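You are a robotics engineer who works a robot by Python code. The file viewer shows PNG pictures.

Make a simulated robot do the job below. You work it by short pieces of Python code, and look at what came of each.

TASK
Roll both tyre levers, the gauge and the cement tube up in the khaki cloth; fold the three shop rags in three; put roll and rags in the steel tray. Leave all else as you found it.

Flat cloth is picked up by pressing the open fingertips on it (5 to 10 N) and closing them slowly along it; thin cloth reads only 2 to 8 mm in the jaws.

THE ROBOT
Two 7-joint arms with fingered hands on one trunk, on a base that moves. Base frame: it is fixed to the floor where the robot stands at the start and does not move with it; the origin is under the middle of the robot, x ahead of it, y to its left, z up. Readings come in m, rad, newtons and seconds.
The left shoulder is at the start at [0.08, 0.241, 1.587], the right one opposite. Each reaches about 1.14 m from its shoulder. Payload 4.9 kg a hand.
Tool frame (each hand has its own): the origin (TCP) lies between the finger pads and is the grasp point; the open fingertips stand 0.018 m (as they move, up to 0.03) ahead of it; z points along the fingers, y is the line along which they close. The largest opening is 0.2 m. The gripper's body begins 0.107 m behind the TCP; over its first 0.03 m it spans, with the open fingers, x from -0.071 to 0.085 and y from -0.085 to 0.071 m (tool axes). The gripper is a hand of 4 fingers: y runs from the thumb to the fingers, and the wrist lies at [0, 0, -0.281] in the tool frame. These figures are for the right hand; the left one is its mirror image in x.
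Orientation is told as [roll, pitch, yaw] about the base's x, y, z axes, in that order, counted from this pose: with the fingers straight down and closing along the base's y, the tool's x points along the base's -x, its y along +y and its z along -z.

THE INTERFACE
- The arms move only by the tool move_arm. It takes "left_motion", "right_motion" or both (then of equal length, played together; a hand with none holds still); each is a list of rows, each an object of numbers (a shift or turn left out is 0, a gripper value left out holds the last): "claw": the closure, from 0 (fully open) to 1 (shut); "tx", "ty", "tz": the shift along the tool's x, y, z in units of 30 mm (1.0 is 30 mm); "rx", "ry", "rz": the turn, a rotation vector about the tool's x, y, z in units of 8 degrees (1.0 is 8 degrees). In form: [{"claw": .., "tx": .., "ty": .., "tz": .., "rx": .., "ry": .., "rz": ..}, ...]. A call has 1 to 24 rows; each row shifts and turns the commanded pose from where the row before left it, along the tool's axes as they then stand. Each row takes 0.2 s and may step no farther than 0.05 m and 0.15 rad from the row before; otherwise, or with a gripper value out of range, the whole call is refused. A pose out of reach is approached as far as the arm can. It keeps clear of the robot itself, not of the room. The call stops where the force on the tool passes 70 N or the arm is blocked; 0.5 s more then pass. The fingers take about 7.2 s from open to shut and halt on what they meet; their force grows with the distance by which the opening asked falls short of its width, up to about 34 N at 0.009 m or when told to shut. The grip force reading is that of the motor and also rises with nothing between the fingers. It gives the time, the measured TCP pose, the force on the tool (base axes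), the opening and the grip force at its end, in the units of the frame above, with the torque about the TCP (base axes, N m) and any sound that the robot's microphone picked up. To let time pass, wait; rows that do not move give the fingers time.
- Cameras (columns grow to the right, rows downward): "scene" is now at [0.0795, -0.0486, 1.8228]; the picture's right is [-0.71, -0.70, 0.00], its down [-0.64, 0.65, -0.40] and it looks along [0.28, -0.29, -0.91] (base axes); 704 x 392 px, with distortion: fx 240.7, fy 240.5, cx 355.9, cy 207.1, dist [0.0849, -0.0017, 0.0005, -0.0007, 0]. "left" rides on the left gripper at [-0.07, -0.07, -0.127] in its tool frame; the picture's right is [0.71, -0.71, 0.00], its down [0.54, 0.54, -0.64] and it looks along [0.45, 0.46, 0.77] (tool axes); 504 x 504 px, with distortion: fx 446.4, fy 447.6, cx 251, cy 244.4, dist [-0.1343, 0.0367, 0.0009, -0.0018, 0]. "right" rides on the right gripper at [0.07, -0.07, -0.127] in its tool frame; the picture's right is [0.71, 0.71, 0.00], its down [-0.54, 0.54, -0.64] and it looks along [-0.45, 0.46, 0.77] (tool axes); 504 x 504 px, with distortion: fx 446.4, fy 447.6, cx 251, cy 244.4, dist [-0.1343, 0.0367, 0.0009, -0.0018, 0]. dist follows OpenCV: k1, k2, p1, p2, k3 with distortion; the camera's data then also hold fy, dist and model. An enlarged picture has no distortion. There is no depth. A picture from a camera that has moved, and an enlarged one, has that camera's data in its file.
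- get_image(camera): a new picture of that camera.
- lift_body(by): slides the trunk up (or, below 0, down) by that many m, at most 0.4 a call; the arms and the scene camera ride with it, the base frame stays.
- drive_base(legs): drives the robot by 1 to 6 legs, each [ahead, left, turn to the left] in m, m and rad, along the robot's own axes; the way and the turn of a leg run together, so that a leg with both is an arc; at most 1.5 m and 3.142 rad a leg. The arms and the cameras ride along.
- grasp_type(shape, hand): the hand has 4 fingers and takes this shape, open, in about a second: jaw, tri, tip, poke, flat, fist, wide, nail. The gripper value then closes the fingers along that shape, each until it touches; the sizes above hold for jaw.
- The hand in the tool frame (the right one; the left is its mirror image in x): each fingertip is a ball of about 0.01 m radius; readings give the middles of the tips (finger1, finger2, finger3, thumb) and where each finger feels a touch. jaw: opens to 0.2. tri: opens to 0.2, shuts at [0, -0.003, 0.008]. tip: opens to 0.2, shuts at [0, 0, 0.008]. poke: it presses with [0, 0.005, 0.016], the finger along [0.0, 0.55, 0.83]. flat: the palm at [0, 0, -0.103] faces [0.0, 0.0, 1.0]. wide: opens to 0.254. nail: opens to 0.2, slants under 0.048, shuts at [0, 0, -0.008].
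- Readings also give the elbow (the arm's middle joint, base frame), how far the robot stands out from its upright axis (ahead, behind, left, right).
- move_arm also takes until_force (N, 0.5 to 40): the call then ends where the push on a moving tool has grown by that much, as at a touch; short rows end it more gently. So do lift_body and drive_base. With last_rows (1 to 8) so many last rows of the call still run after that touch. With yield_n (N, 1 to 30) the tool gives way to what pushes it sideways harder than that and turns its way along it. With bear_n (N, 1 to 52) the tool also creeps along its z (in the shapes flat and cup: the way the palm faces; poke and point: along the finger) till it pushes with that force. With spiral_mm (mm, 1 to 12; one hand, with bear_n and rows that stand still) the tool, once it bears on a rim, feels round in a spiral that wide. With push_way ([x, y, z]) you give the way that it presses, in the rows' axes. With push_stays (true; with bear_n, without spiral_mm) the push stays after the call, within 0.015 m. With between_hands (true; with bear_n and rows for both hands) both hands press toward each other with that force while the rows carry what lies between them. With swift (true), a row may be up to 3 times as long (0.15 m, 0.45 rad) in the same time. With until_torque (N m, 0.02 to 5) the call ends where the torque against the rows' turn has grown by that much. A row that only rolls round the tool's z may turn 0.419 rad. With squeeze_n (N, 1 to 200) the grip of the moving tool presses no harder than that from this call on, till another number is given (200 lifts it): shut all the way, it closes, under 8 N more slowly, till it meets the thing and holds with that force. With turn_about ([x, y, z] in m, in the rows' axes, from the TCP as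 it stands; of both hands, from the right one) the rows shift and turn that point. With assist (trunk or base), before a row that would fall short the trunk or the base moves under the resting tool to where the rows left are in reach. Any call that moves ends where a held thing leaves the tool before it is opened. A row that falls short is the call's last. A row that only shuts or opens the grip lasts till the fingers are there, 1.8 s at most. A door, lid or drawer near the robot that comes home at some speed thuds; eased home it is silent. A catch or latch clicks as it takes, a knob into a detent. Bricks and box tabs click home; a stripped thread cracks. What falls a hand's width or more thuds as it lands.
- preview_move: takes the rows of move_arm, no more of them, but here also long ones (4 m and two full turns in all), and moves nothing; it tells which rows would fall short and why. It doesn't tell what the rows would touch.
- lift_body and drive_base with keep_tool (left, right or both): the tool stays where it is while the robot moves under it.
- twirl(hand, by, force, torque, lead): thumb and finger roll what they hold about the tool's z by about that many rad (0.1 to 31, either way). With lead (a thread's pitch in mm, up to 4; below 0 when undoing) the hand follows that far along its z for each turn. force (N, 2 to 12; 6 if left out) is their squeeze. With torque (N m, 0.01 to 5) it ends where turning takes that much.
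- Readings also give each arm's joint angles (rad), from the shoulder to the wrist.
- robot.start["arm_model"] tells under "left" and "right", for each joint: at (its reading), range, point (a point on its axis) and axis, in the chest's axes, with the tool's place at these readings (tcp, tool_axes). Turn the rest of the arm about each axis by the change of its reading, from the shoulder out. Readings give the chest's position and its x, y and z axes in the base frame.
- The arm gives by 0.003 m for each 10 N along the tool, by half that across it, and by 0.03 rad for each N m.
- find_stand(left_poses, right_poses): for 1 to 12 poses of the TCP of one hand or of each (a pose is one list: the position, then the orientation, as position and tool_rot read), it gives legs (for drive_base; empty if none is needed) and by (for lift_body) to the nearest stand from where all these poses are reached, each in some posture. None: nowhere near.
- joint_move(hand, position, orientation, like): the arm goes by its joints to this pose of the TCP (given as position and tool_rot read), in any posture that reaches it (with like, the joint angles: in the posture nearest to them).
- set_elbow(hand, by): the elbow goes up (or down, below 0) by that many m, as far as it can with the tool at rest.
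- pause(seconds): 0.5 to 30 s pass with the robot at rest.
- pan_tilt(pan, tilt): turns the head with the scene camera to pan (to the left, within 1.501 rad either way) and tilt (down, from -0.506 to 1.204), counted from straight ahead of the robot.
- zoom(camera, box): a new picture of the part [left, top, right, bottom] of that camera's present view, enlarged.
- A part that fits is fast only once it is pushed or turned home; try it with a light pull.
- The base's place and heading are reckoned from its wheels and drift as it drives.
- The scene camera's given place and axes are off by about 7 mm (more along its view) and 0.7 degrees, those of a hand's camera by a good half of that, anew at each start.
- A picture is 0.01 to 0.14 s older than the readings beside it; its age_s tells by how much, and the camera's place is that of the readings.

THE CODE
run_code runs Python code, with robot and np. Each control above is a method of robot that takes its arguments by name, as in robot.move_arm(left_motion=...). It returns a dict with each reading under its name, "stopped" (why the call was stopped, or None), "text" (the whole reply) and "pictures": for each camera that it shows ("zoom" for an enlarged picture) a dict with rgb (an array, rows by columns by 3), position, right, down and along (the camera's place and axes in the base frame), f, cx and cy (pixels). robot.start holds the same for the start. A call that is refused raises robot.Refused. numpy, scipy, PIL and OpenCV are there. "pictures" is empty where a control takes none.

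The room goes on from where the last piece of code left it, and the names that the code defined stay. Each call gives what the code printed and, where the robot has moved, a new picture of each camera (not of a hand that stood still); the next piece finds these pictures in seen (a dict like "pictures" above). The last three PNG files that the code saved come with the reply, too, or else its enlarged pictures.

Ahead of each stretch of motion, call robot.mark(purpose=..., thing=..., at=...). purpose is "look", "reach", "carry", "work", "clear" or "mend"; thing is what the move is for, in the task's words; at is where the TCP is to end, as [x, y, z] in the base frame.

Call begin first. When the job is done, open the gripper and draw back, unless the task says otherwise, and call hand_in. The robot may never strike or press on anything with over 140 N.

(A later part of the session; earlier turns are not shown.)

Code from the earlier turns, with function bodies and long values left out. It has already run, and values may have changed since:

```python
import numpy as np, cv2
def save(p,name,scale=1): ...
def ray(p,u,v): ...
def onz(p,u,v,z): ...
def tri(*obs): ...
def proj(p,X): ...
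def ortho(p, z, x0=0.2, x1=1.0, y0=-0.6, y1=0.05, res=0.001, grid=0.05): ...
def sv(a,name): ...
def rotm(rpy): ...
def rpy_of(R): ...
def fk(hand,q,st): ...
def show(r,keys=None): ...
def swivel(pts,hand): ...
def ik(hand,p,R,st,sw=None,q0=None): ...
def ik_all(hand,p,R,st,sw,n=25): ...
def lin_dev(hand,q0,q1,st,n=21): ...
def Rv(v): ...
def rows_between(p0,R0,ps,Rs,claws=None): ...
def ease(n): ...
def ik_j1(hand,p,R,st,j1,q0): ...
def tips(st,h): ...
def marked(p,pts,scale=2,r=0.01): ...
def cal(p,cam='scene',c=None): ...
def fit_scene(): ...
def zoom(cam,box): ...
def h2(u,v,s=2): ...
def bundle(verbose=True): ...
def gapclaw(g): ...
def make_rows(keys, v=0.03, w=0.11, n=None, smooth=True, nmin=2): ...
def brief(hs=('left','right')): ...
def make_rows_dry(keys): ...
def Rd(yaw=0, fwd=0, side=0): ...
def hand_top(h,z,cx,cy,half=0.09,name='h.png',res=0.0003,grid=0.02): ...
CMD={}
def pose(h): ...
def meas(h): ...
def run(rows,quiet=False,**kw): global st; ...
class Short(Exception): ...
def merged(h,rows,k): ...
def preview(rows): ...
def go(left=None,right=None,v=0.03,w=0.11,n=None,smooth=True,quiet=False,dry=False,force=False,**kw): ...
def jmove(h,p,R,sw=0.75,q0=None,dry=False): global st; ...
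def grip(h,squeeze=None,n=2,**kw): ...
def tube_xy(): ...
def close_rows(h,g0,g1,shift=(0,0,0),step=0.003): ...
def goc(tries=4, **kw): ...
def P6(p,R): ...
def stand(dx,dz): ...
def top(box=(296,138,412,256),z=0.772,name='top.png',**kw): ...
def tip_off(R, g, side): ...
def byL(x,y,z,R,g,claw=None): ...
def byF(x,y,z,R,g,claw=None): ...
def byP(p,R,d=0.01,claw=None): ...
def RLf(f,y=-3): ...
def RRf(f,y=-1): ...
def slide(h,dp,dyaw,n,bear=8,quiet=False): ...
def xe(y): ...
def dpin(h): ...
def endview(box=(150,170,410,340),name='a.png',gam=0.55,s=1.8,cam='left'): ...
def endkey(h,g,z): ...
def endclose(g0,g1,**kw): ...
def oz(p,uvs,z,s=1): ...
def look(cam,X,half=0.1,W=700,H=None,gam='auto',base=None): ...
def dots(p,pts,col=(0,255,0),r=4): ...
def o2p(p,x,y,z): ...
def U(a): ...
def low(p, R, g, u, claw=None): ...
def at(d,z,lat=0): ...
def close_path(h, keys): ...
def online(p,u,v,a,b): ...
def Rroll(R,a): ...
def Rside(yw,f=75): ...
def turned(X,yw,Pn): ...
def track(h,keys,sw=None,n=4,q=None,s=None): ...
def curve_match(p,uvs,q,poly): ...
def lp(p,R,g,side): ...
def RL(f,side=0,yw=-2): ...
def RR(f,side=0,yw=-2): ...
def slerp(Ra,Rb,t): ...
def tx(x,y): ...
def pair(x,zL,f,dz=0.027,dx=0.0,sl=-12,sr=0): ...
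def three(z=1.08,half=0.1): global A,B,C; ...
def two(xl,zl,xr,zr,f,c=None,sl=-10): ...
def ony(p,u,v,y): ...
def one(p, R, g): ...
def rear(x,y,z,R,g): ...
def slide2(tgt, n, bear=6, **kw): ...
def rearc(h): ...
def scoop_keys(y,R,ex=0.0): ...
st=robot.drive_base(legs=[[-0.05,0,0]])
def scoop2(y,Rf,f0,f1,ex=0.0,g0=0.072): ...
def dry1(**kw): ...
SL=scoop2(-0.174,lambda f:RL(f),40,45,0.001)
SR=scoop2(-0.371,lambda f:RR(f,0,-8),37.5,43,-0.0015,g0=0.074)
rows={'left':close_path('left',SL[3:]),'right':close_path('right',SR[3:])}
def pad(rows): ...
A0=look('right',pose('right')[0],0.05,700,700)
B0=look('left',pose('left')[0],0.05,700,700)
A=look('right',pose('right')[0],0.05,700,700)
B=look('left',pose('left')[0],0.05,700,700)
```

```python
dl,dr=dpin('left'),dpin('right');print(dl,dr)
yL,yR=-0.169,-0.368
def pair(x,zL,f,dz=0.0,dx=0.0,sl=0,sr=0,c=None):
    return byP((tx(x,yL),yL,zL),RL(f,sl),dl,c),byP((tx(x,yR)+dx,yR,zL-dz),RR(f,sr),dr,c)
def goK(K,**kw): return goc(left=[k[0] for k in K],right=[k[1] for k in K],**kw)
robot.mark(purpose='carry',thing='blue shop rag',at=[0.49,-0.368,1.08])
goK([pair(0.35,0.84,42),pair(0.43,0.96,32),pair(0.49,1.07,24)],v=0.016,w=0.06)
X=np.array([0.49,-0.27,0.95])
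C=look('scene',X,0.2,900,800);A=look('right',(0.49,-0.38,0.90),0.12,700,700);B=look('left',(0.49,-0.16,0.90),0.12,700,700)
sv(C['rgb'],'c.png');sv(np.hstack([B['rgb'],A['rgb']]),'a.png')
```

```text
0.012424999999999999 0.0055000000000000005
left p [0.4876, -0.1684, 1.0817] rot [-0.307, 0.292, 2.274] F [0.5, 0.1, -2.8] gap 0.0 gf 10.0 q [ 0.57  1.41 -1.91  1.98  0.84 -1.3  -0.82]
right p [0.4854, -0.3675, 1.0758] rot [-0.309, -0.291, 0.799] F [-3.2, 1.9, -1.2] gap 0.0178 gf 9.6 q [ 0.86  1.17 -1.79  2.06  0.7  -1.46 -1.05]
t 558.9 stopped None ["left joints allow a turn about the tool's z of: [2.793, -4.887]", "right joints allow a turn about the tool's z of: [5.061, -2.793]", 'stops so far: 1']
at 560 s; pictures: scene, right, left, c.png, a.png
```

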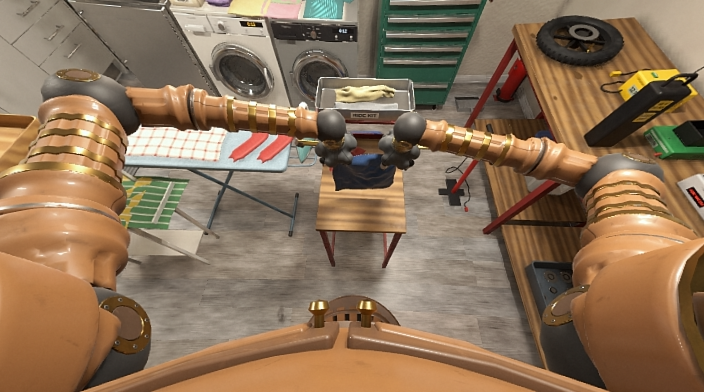

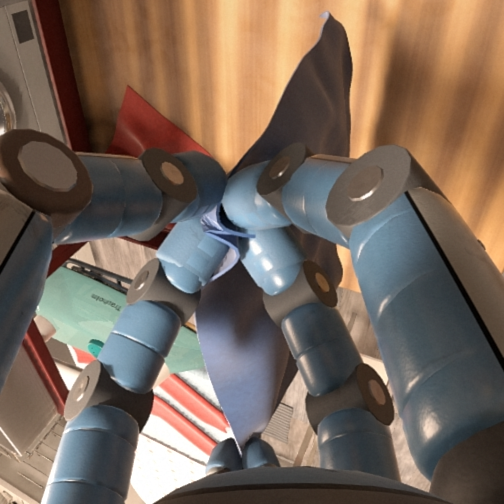

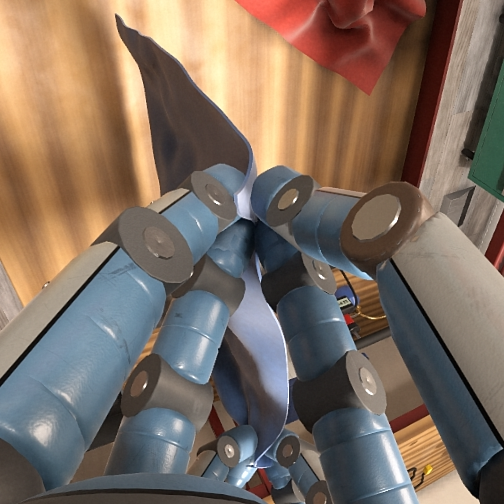

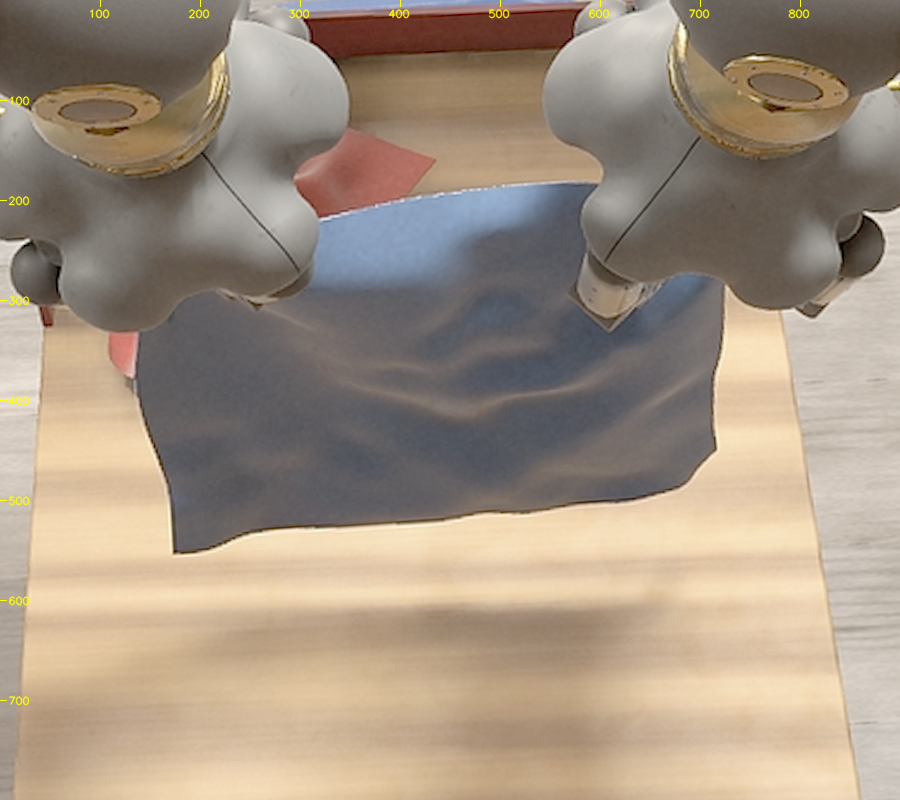

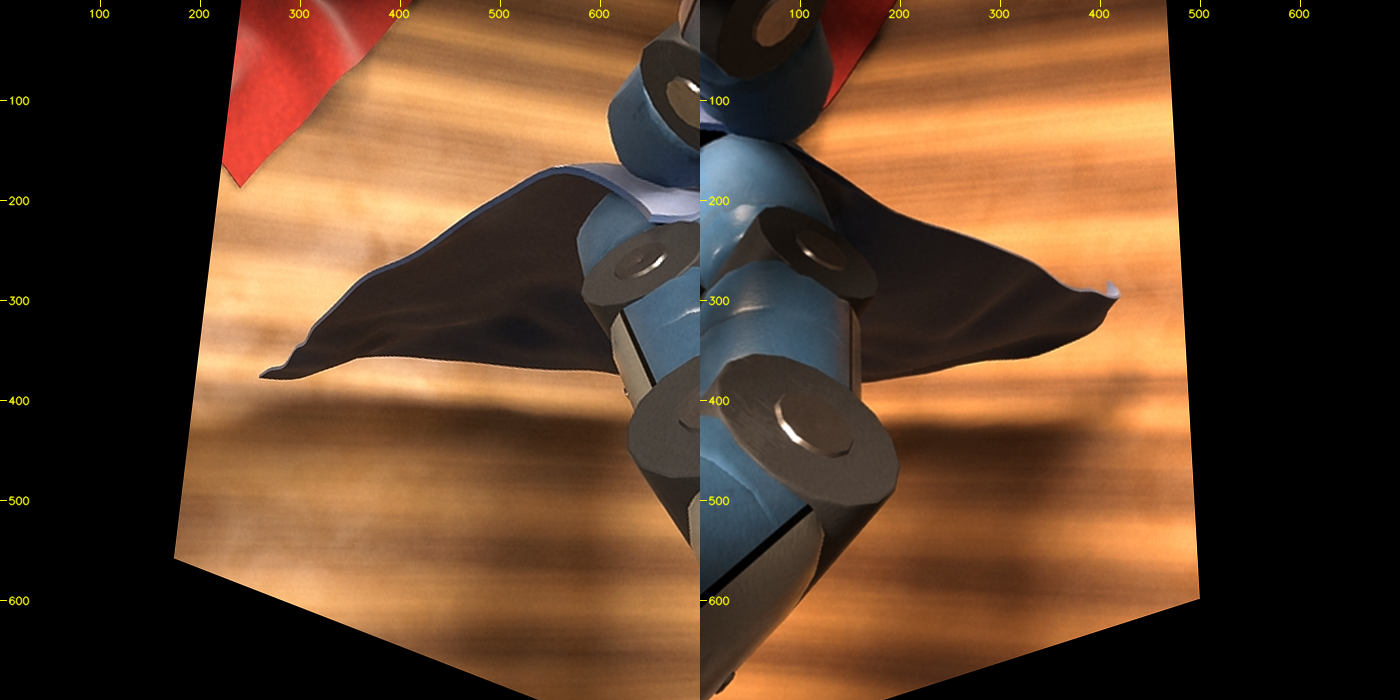

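```python
bl=tri((B,260,376),(C,173,552));br=tri((A,413,287),(C,716,450));print(bl,br,np.linalg.norm(bl[0]-br[0]))
print('pinches',tips(st,'left').mean(0),tips(st,'right').mean(0))
hem=((173,552),(200,550),(250,533),(330,527),(420,521),(500,514),(580,506),(650,497),(685,485),(716,450))
print('hem L');curve_match(B,((300,378),(360,357),(450,361),(550,370)),C,hem)
print('hem R');curve_match(A,((400,322),(330,357),(250,368),(180,380)),C,hem);
```

```text
(array([ 0.4862, -0.1382,  0.8433]), [0.0023, 0.0023]) (array([ 0.518 , -0.398 ,  0.8596]), [0.0058, 0.0058]) 0.26219514496761337
pinches [ 0.4917 -0.1678  1.0702] [ 0.4881 -0.3673  1.071 ]
hem L
    [ 0.4871 -0.1561  0.8435] [0.0004, 0.0004]
    [ 0.4979 -0.1836  0.8355] [0.0006, 0.0006]
    [ 0.4993 -0.2268  0.8321] [0.0006, 0.0006]
    [ 0.4951 -0.2694  0.8414] [0.0005, 0.0005]
hem R
    [ 0.5238 -0.3757  0.802 ] [0.0002, 0.0002]
    [ 0.5022 -0.3526  0.8349] [0.0001, 0.0001]
    [ 0.498  -0.3186  0.8393] [0.0004, 0.0004]
    [ 0.4944 -0.2868  0.8422] [0.0002, 0.0002]
at 560 s; pictures: none, as the robot has not moved
```

```python
robot.mark(purpose='carry',thing='blue shop rag',at=[0.775,-0.368,1.34])
goK([pair(0.52,1.25,30),pair(0.545,1.365,38)],v=0.025,w=0.06,quiet=True)
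st=robot.drive_base(legs=[[0.11,0,0]]);CMD.clear();print(st['stopped'],st['robot x, y, heading'])
goK([pair(0.73,1.368,34),pair(0.781,1.338,27)],v=0.018,w=0.06)
robot.pause(seconds=0.5)
three(1.09,0.1)
```

```text
None [-0.0718, -0.2193, 0.007]
left p [0.7776, -0.1684, 1.3493] rot [-0.344, 0.328, 2.264] F [-2.4, -0.6, -1.8] gap 0.0 gf 9.7 q [ 0.47  1.69 -1.54  1.58  1.26 -1.37 -1.25]
right p [0.7756, -0.3671, 1.3433] rot [-0.346, -0.326, 0.81] F [-0.4, 0.5, 0.9] gap 0.0178 gf 10.6 q [ 0.62  1.48 -1.34  1.67  1.09 -1.56 -1.34]
t 569.2 stopped None ["left joints allow a turn about the tool's z of: [1.745, -4.887]", "right joints allow a turn about the tool's z of: [4.887, -1.745]", 'stops so far: 1']
at 571 s; pictures: scene, right, left, a.png, b.png, c.png
```

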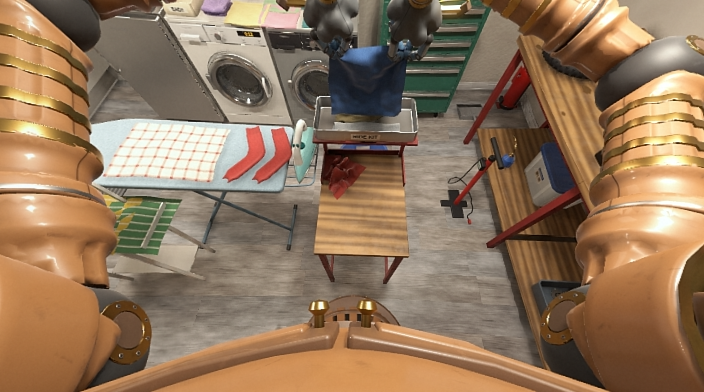

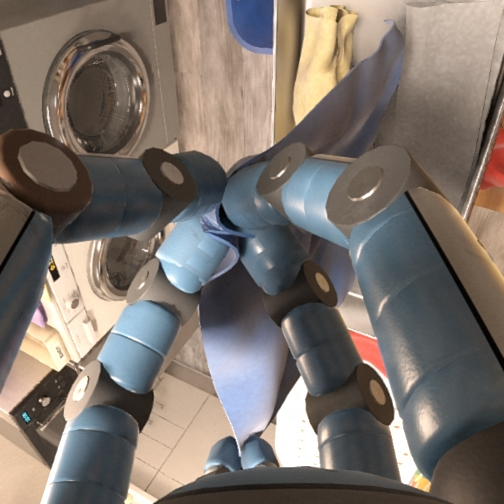

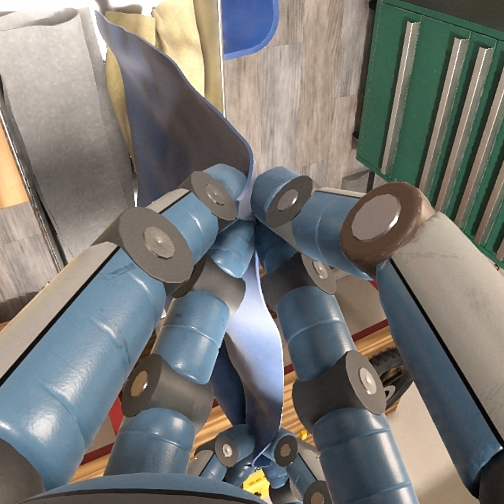

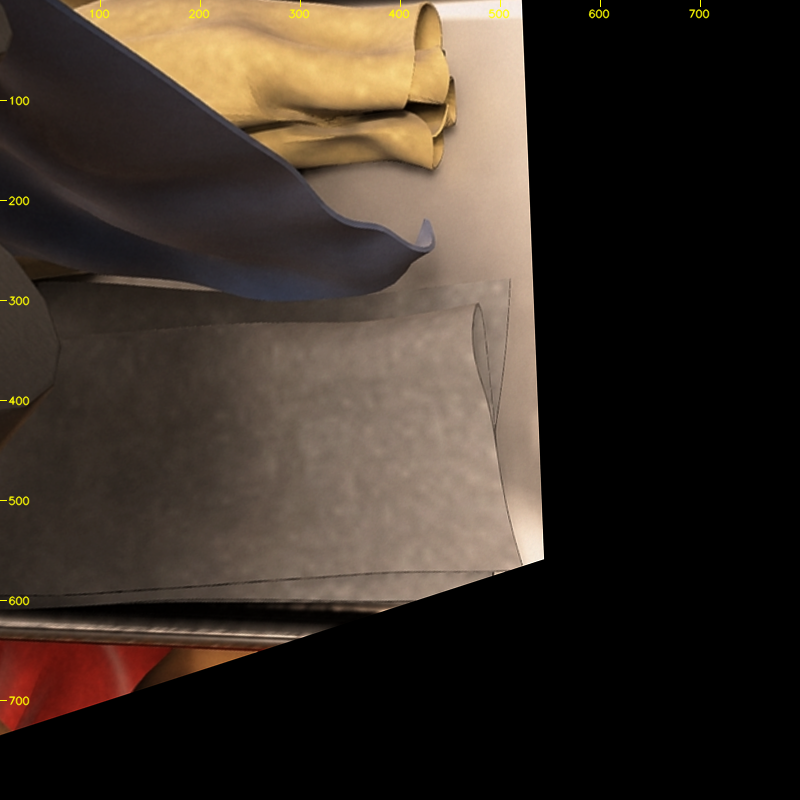

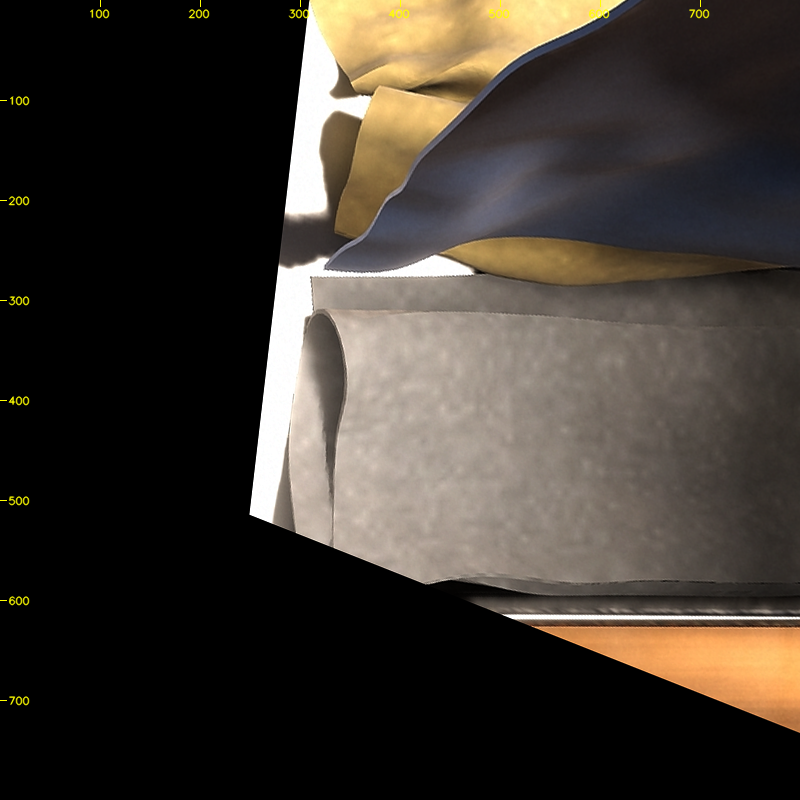

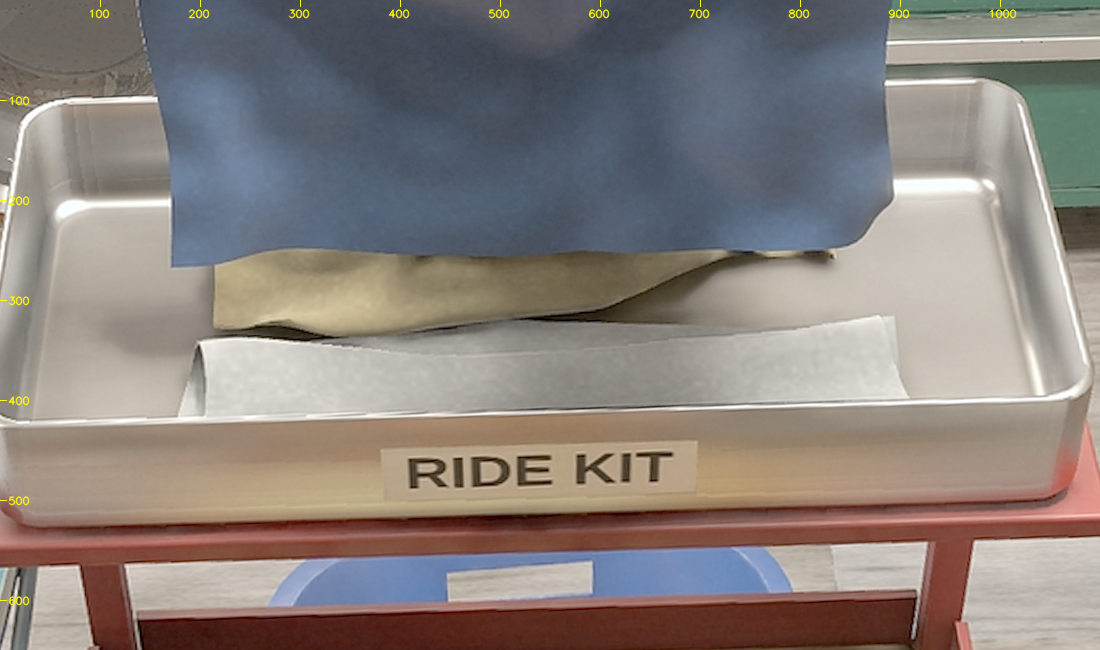

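```python
print(tri((B,325,268),(C,172,266)),tri((A,426,219),(C,892,200)),'rim',oz(B,((520,617),(790,617)),1.114),oz(A,((20,626),(290,632)),1.114))
robot.mark(purpose='work',thing='blue shop rag',at=[0.703,-0.368,1.235])
goK([pair(0.783,1.318,26,0,0.003),pair(0.774,1.302,25,0,0.003),pair(0.744,1.266,23,0,0.002),pair(0.707,1.229,20)],v=0.010,w=0.06)
three(1.08,0.1)
```

```text
(array([ 0.7735, -0.1348,  1.1159]), [0.0011, 0.0011]) (array([ 0.7814, -0.3961,  1.1273]), [0.0018, 0.0018]) rim [[0.6926, -0.1833], [0.6912, -0.2535]] [[0.6893, -0.2904], [0.6888, -0.359]]
left p [0.7054, -0.1684, 1.2414] rot [-0.25, 0.244, 2.292] F [-1.8, -0.9, -2.7] gap 0.0 gf 10.2 q [ 0.51  1.58 -1.64  1.72  1.24 -1.37 -1.14]
right p [0.7019, -0.3678, 1.2355] rot [-0.253, -0.243, 0.782] F [-0.4, 1.6, 2.4] gap 0.0178 gf 9.8 q [ 0.7   1.35 -1.45  1.81  1.06 -1.58 -1.26]
t 576.0 stopped None ["left joints allow a turn about the tool's z of: [1.92, -4.712]", "right joints allow a turn about the tool's z of: [4.712, -1.92]", 'stops so far: 1']
at 577 s; pictures: scene, right, left, a.png, b.png, c.png
```

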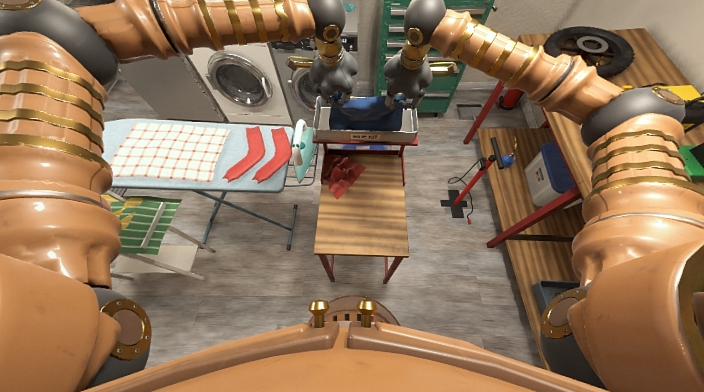

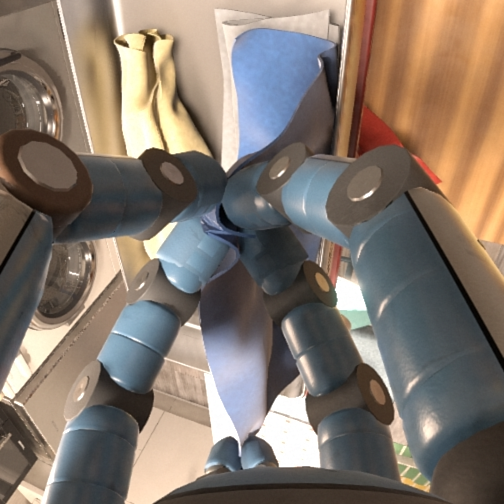

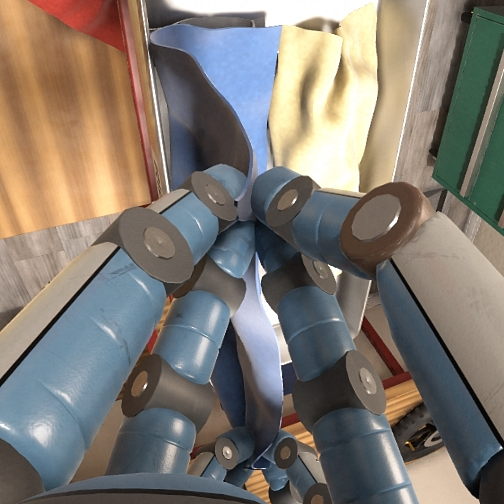

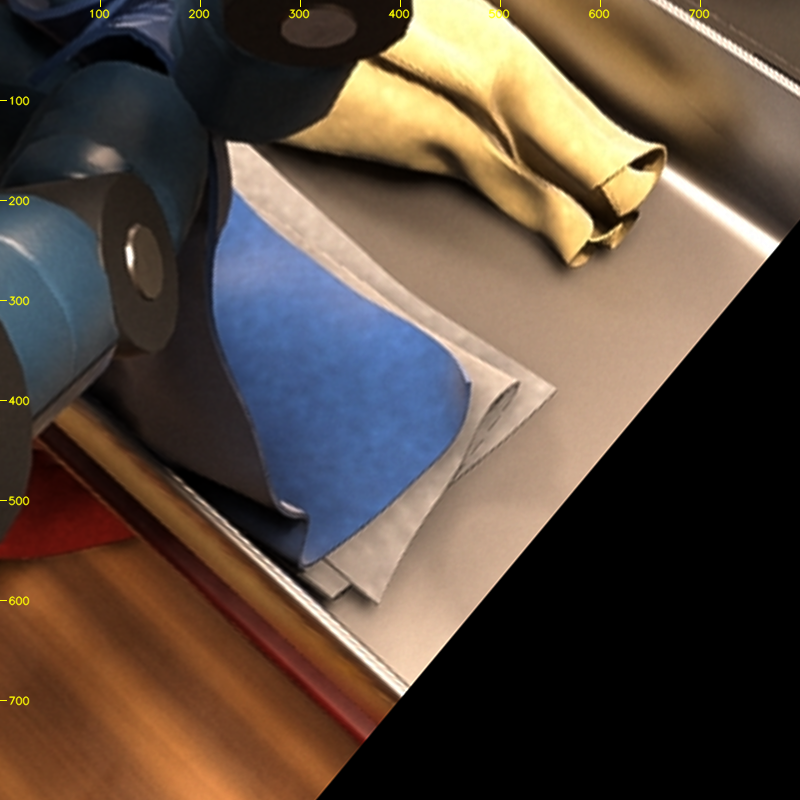

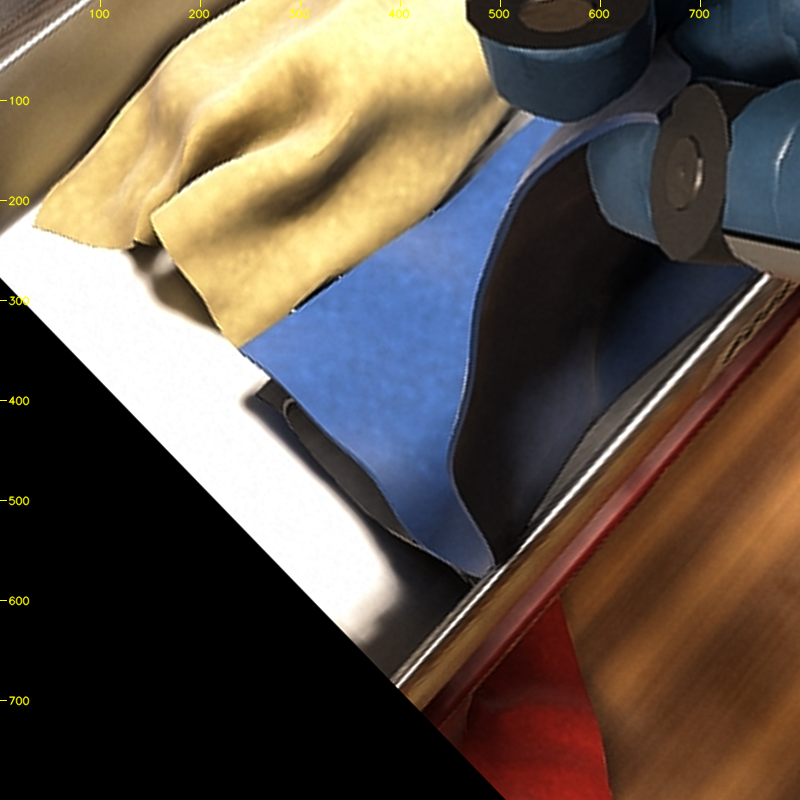

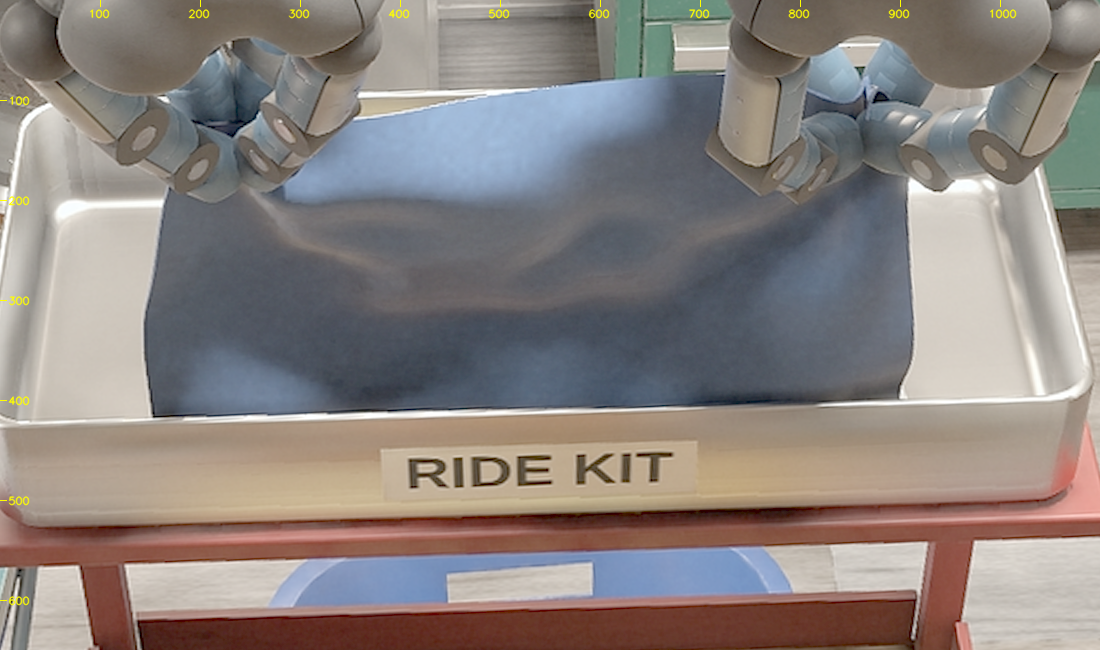

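```python
three()
```

```text
at 577 s; pictures: a.png, b.png, c.png
```

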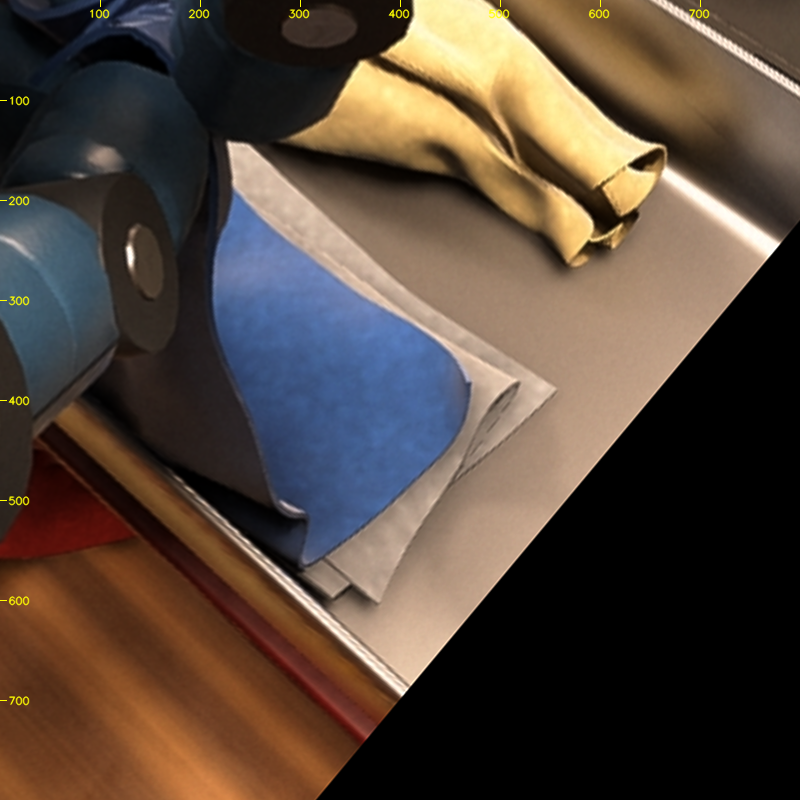

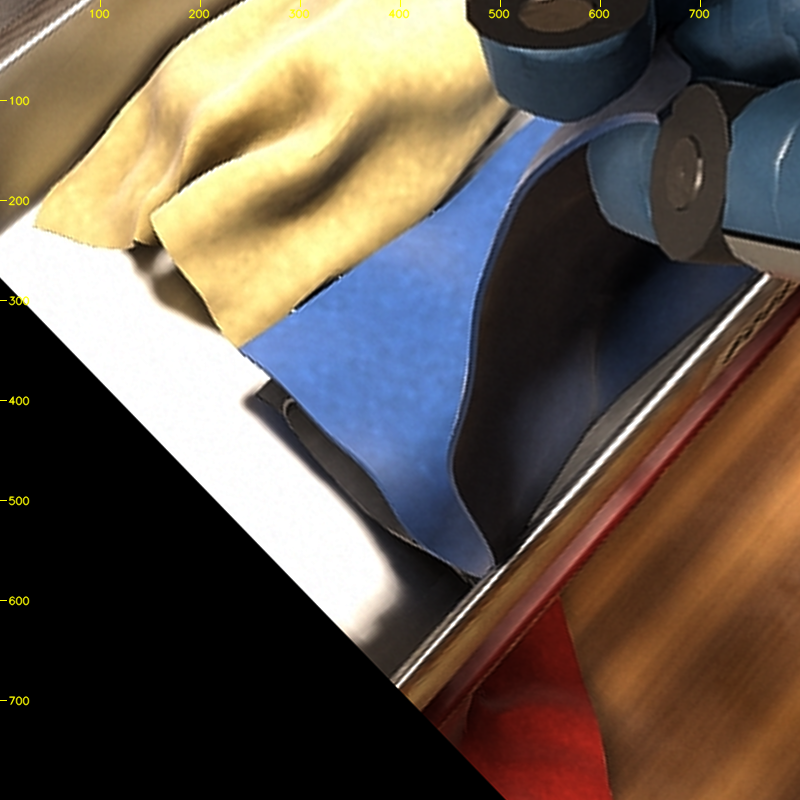

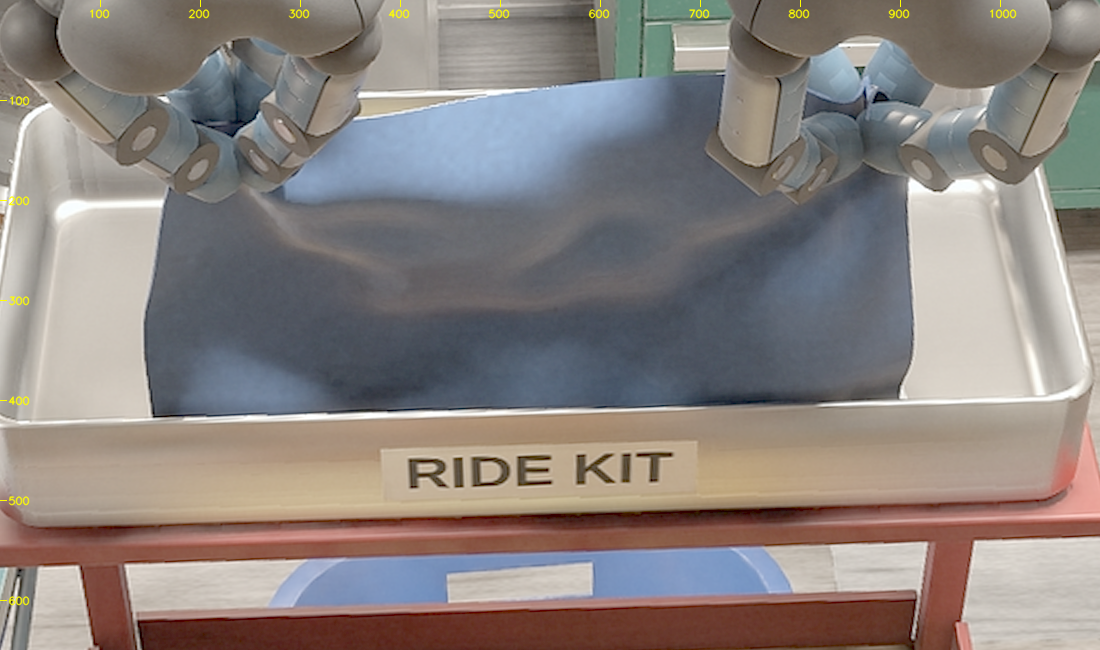

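```python
robot.mark(purpose="work",thing="blue shop rag",at=[0.78,-0.268,1.165])
goK([pair(0.725,1.213,18),pair(0.783,1.160,14)],v=0.009,w=0.06)
three()
```

```text
left p [0.7825, -0.1687, 1.1726] rot [-0.178, 0.175, 2.304] F [-0.8, 0.4, -1.2] gap 0.0 gf 9.7 q [ 0.37  1.49 -1.66  1.33  1.31 -1.31 -1.4 ]
right p [0.778, -0.3677, 1.1668] rot [-0.176, -0.169, 0.766] F [-0.8, 0.3, 0.8] gap 0.0178 gf 10.0 q [ 0.55  1.32 -1.46  1.43  1.11 -1.48 -1.46]
t 579.7 stopped None ["left joints allow a turn about the tool's z of: [1.571, -5.585]", "right joints allow a turn about the tool's z of: [5.76, -1.571]", 'stops so far: 1']
at 580 s; pictures: scene, right, left, a.png, b.png, c.png
```

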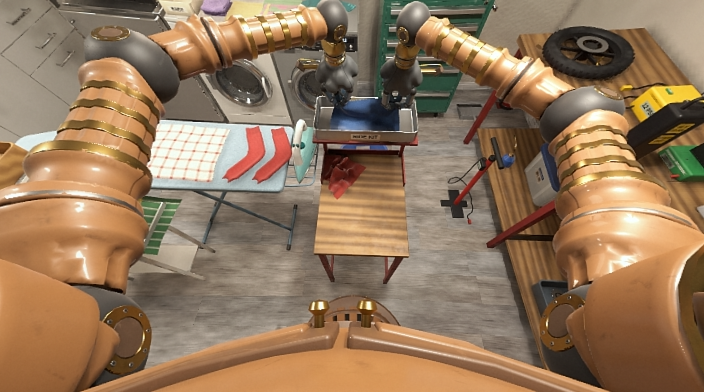

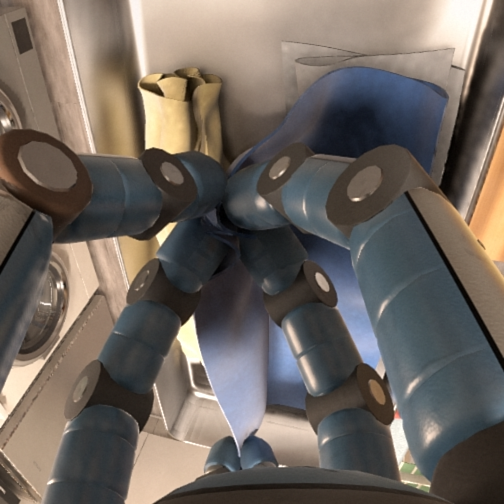

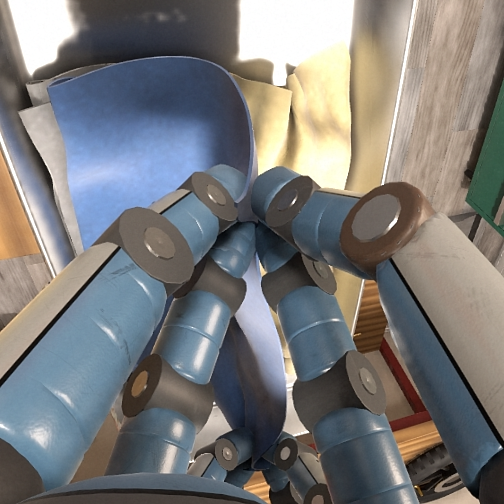

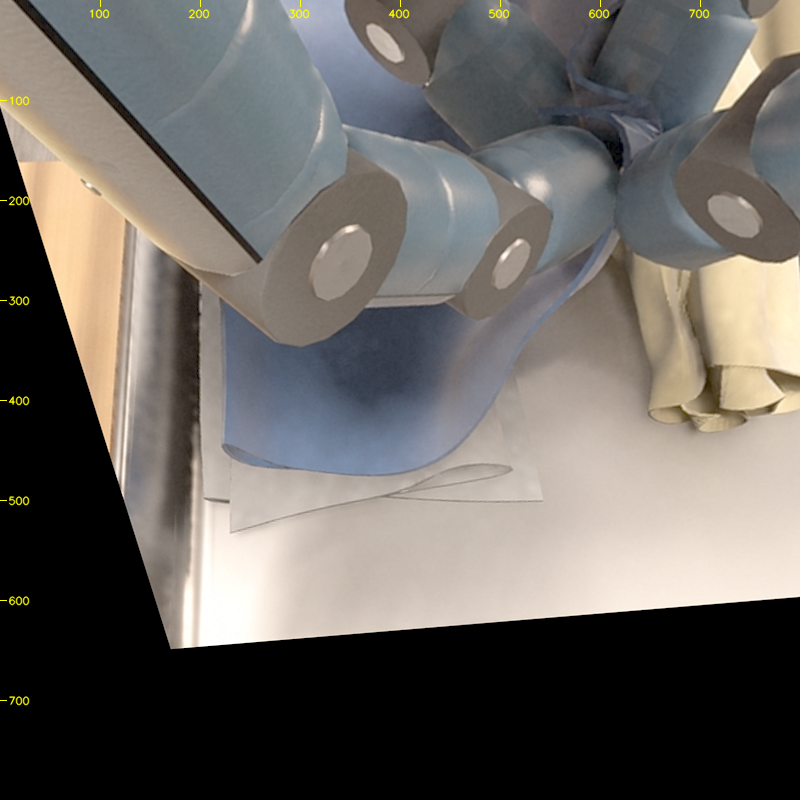

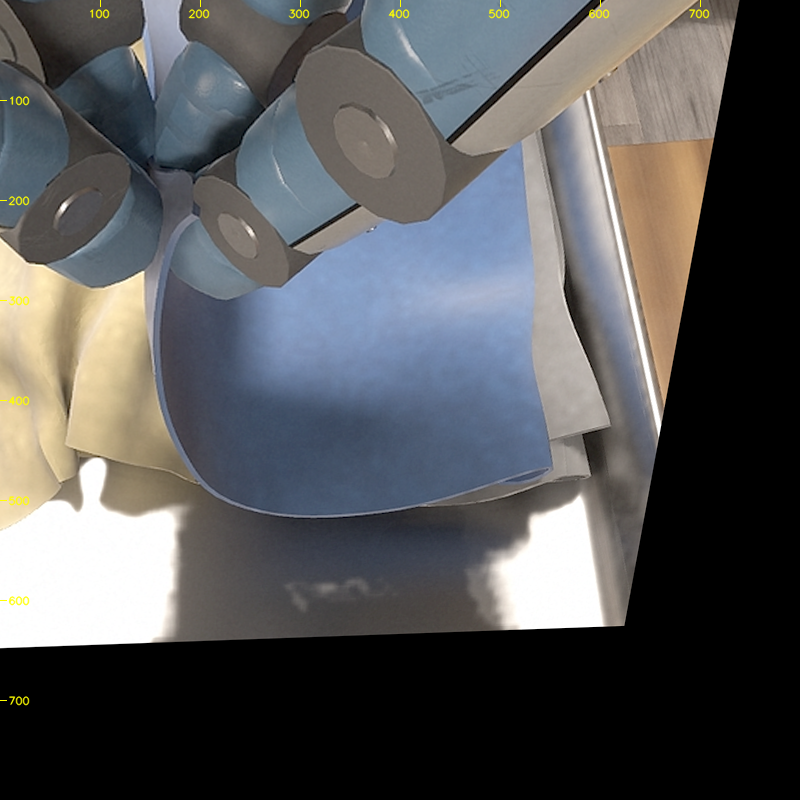

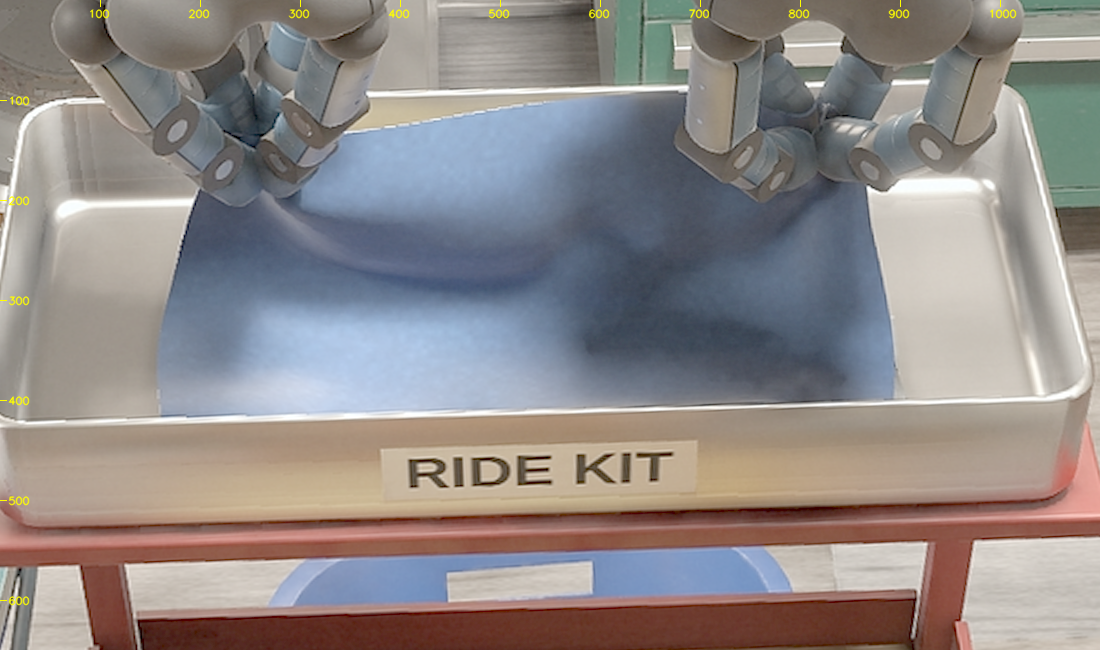

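```python
print(oz(B,[(550,470),(535,300),(525,150),(610,425),(300,515),(200,480)],1.08),oz(A,[(225,447),(222,300),(400,475),(450,455),(230,532),(510,468),(540,500)],1.078))
goK([pair(0.785,1.144,13),pair(0.764,1.132,11),pair(0.735,1.123,9)],v=0.007,w=0.06)
three()
```

```text
[[0.711, -0.1375], [0.7066, -0.1842], [0.7012, -0.2321], [0.6942, -0.1474], [0.772, -0.1332], [0.7953, -0.1447]] [[0.7009, -0.3881], [0.7005, -0.3469], [0.7434, -0.3989], [0.7561, -0.3948], [0.7019, -0.4096], [0.7704, -0.3993], [0.7766, -0.4079]]
left p [0.7354, -0.169, 1.1362] rot [-0.112, 0.11, 2.314] F [-0.3, 0.5, -3.5] gap 0.0 gf 10.0 q [ 0.39  1.45 -1.69  1.4   1.34 -1.35 -1.36]
right p [0.7316, -0.3687, 1.1284] rot [-0.112, -0.108, 0.756] F [0.7, 1.2, 0.3] gap 0.0178 gf 9.8 q [ 0.59  1.27 -1.5   1.49  1.13 -1.52 -1.43]
t 583.5 stopped None ["left joints allow a turn about the tool's z of: [1.571, -5.76]", "right joints allow a turn about the tool's z of: [5.76, -1.571]", 'stops so far: 1']
at 585 s; pictures: scene, right, left, a.png, b.png, c.png
```

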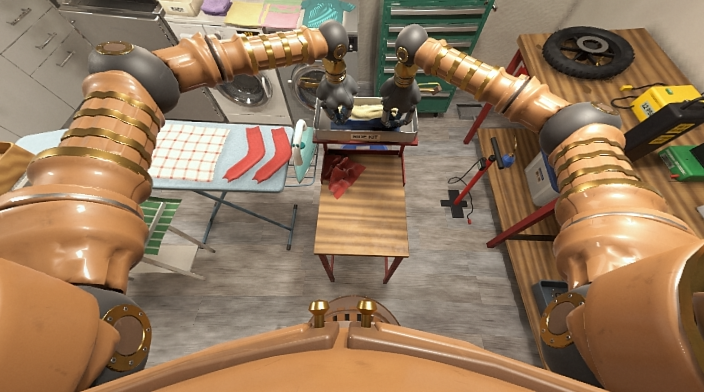

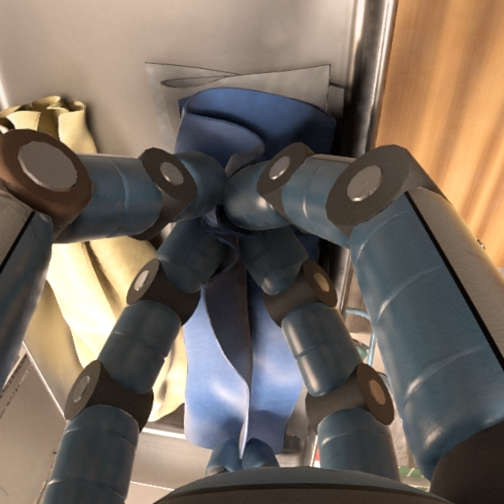

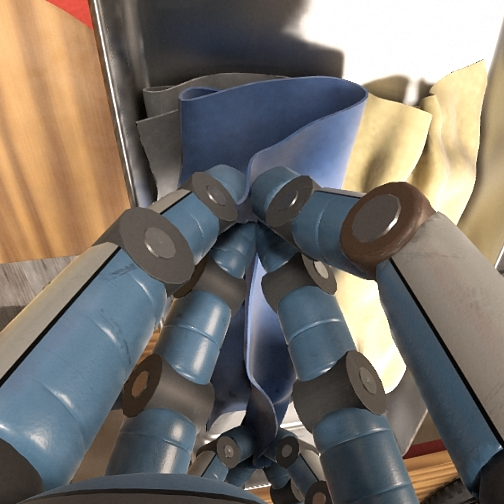

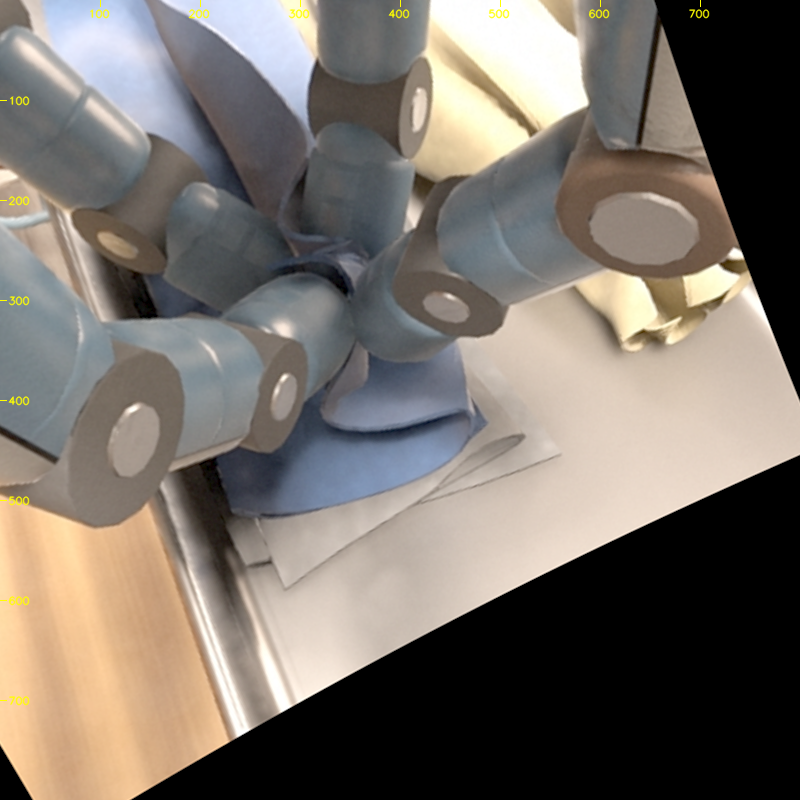

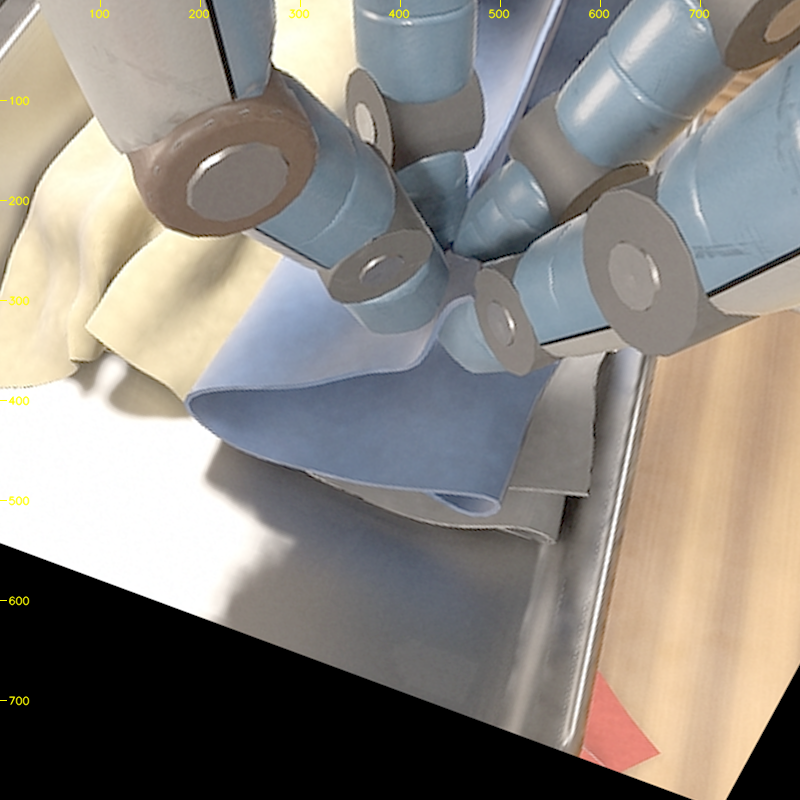

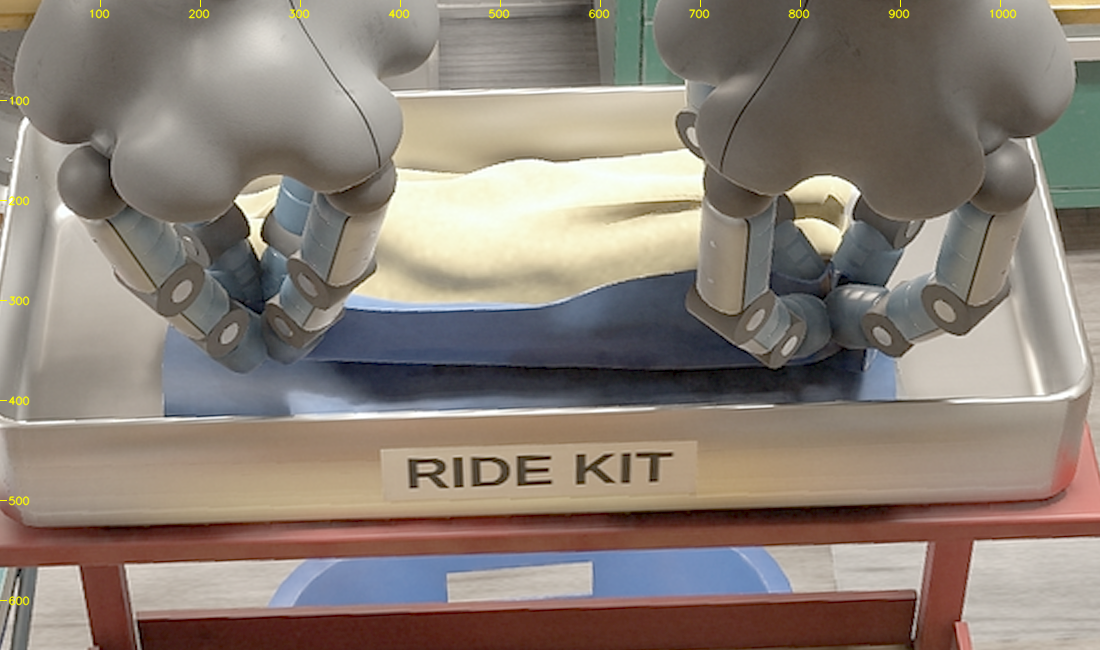

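```python
print(oz(B,[(190,400),(498,508)],1.088),oz(A,[(472,412),(235,515),(330,425),(487,422)],1.09))
D=look('right',(0.738,-0.372,1.115),0.05,900,900);sv(D['rgb'],'a.png')
E=look('scene',(0.735,-0.368,1.12),0.06,900,700);sv(E['rgb'],'b.png')
F_=look('left',(0.735,-0.33,1.12),0.07,900,700);sv(F_['rgb'],'c.png')
print(tips(st,'right').round(4),tips(st,'left').round(4))
```

```text
[[0.7921, -0.1422], [0.7153, -0.1359]] [[0.756, -0.3954], [0.6975, -0.394], [0.7251, -0.3835], [0.7577, -0.3993]]
[[ 0.7244 -0.3748  1.1229]
 [ 0.7231 -0.3582  1.1219]
 [ 0.7411 -0.3601  1.1233]
 [ 0.7431 -0.3808  1.124 ]] [[ 0.7279 -0.1626  1.1216]
 [ 0.7296 -0.1761  1.1226]
 [ 0.7459 -0.175   1.1243]
 [ 0.7442 -0.1618  1.1276]]
at 587 s; pictures: a.png, b.png, c.png
```

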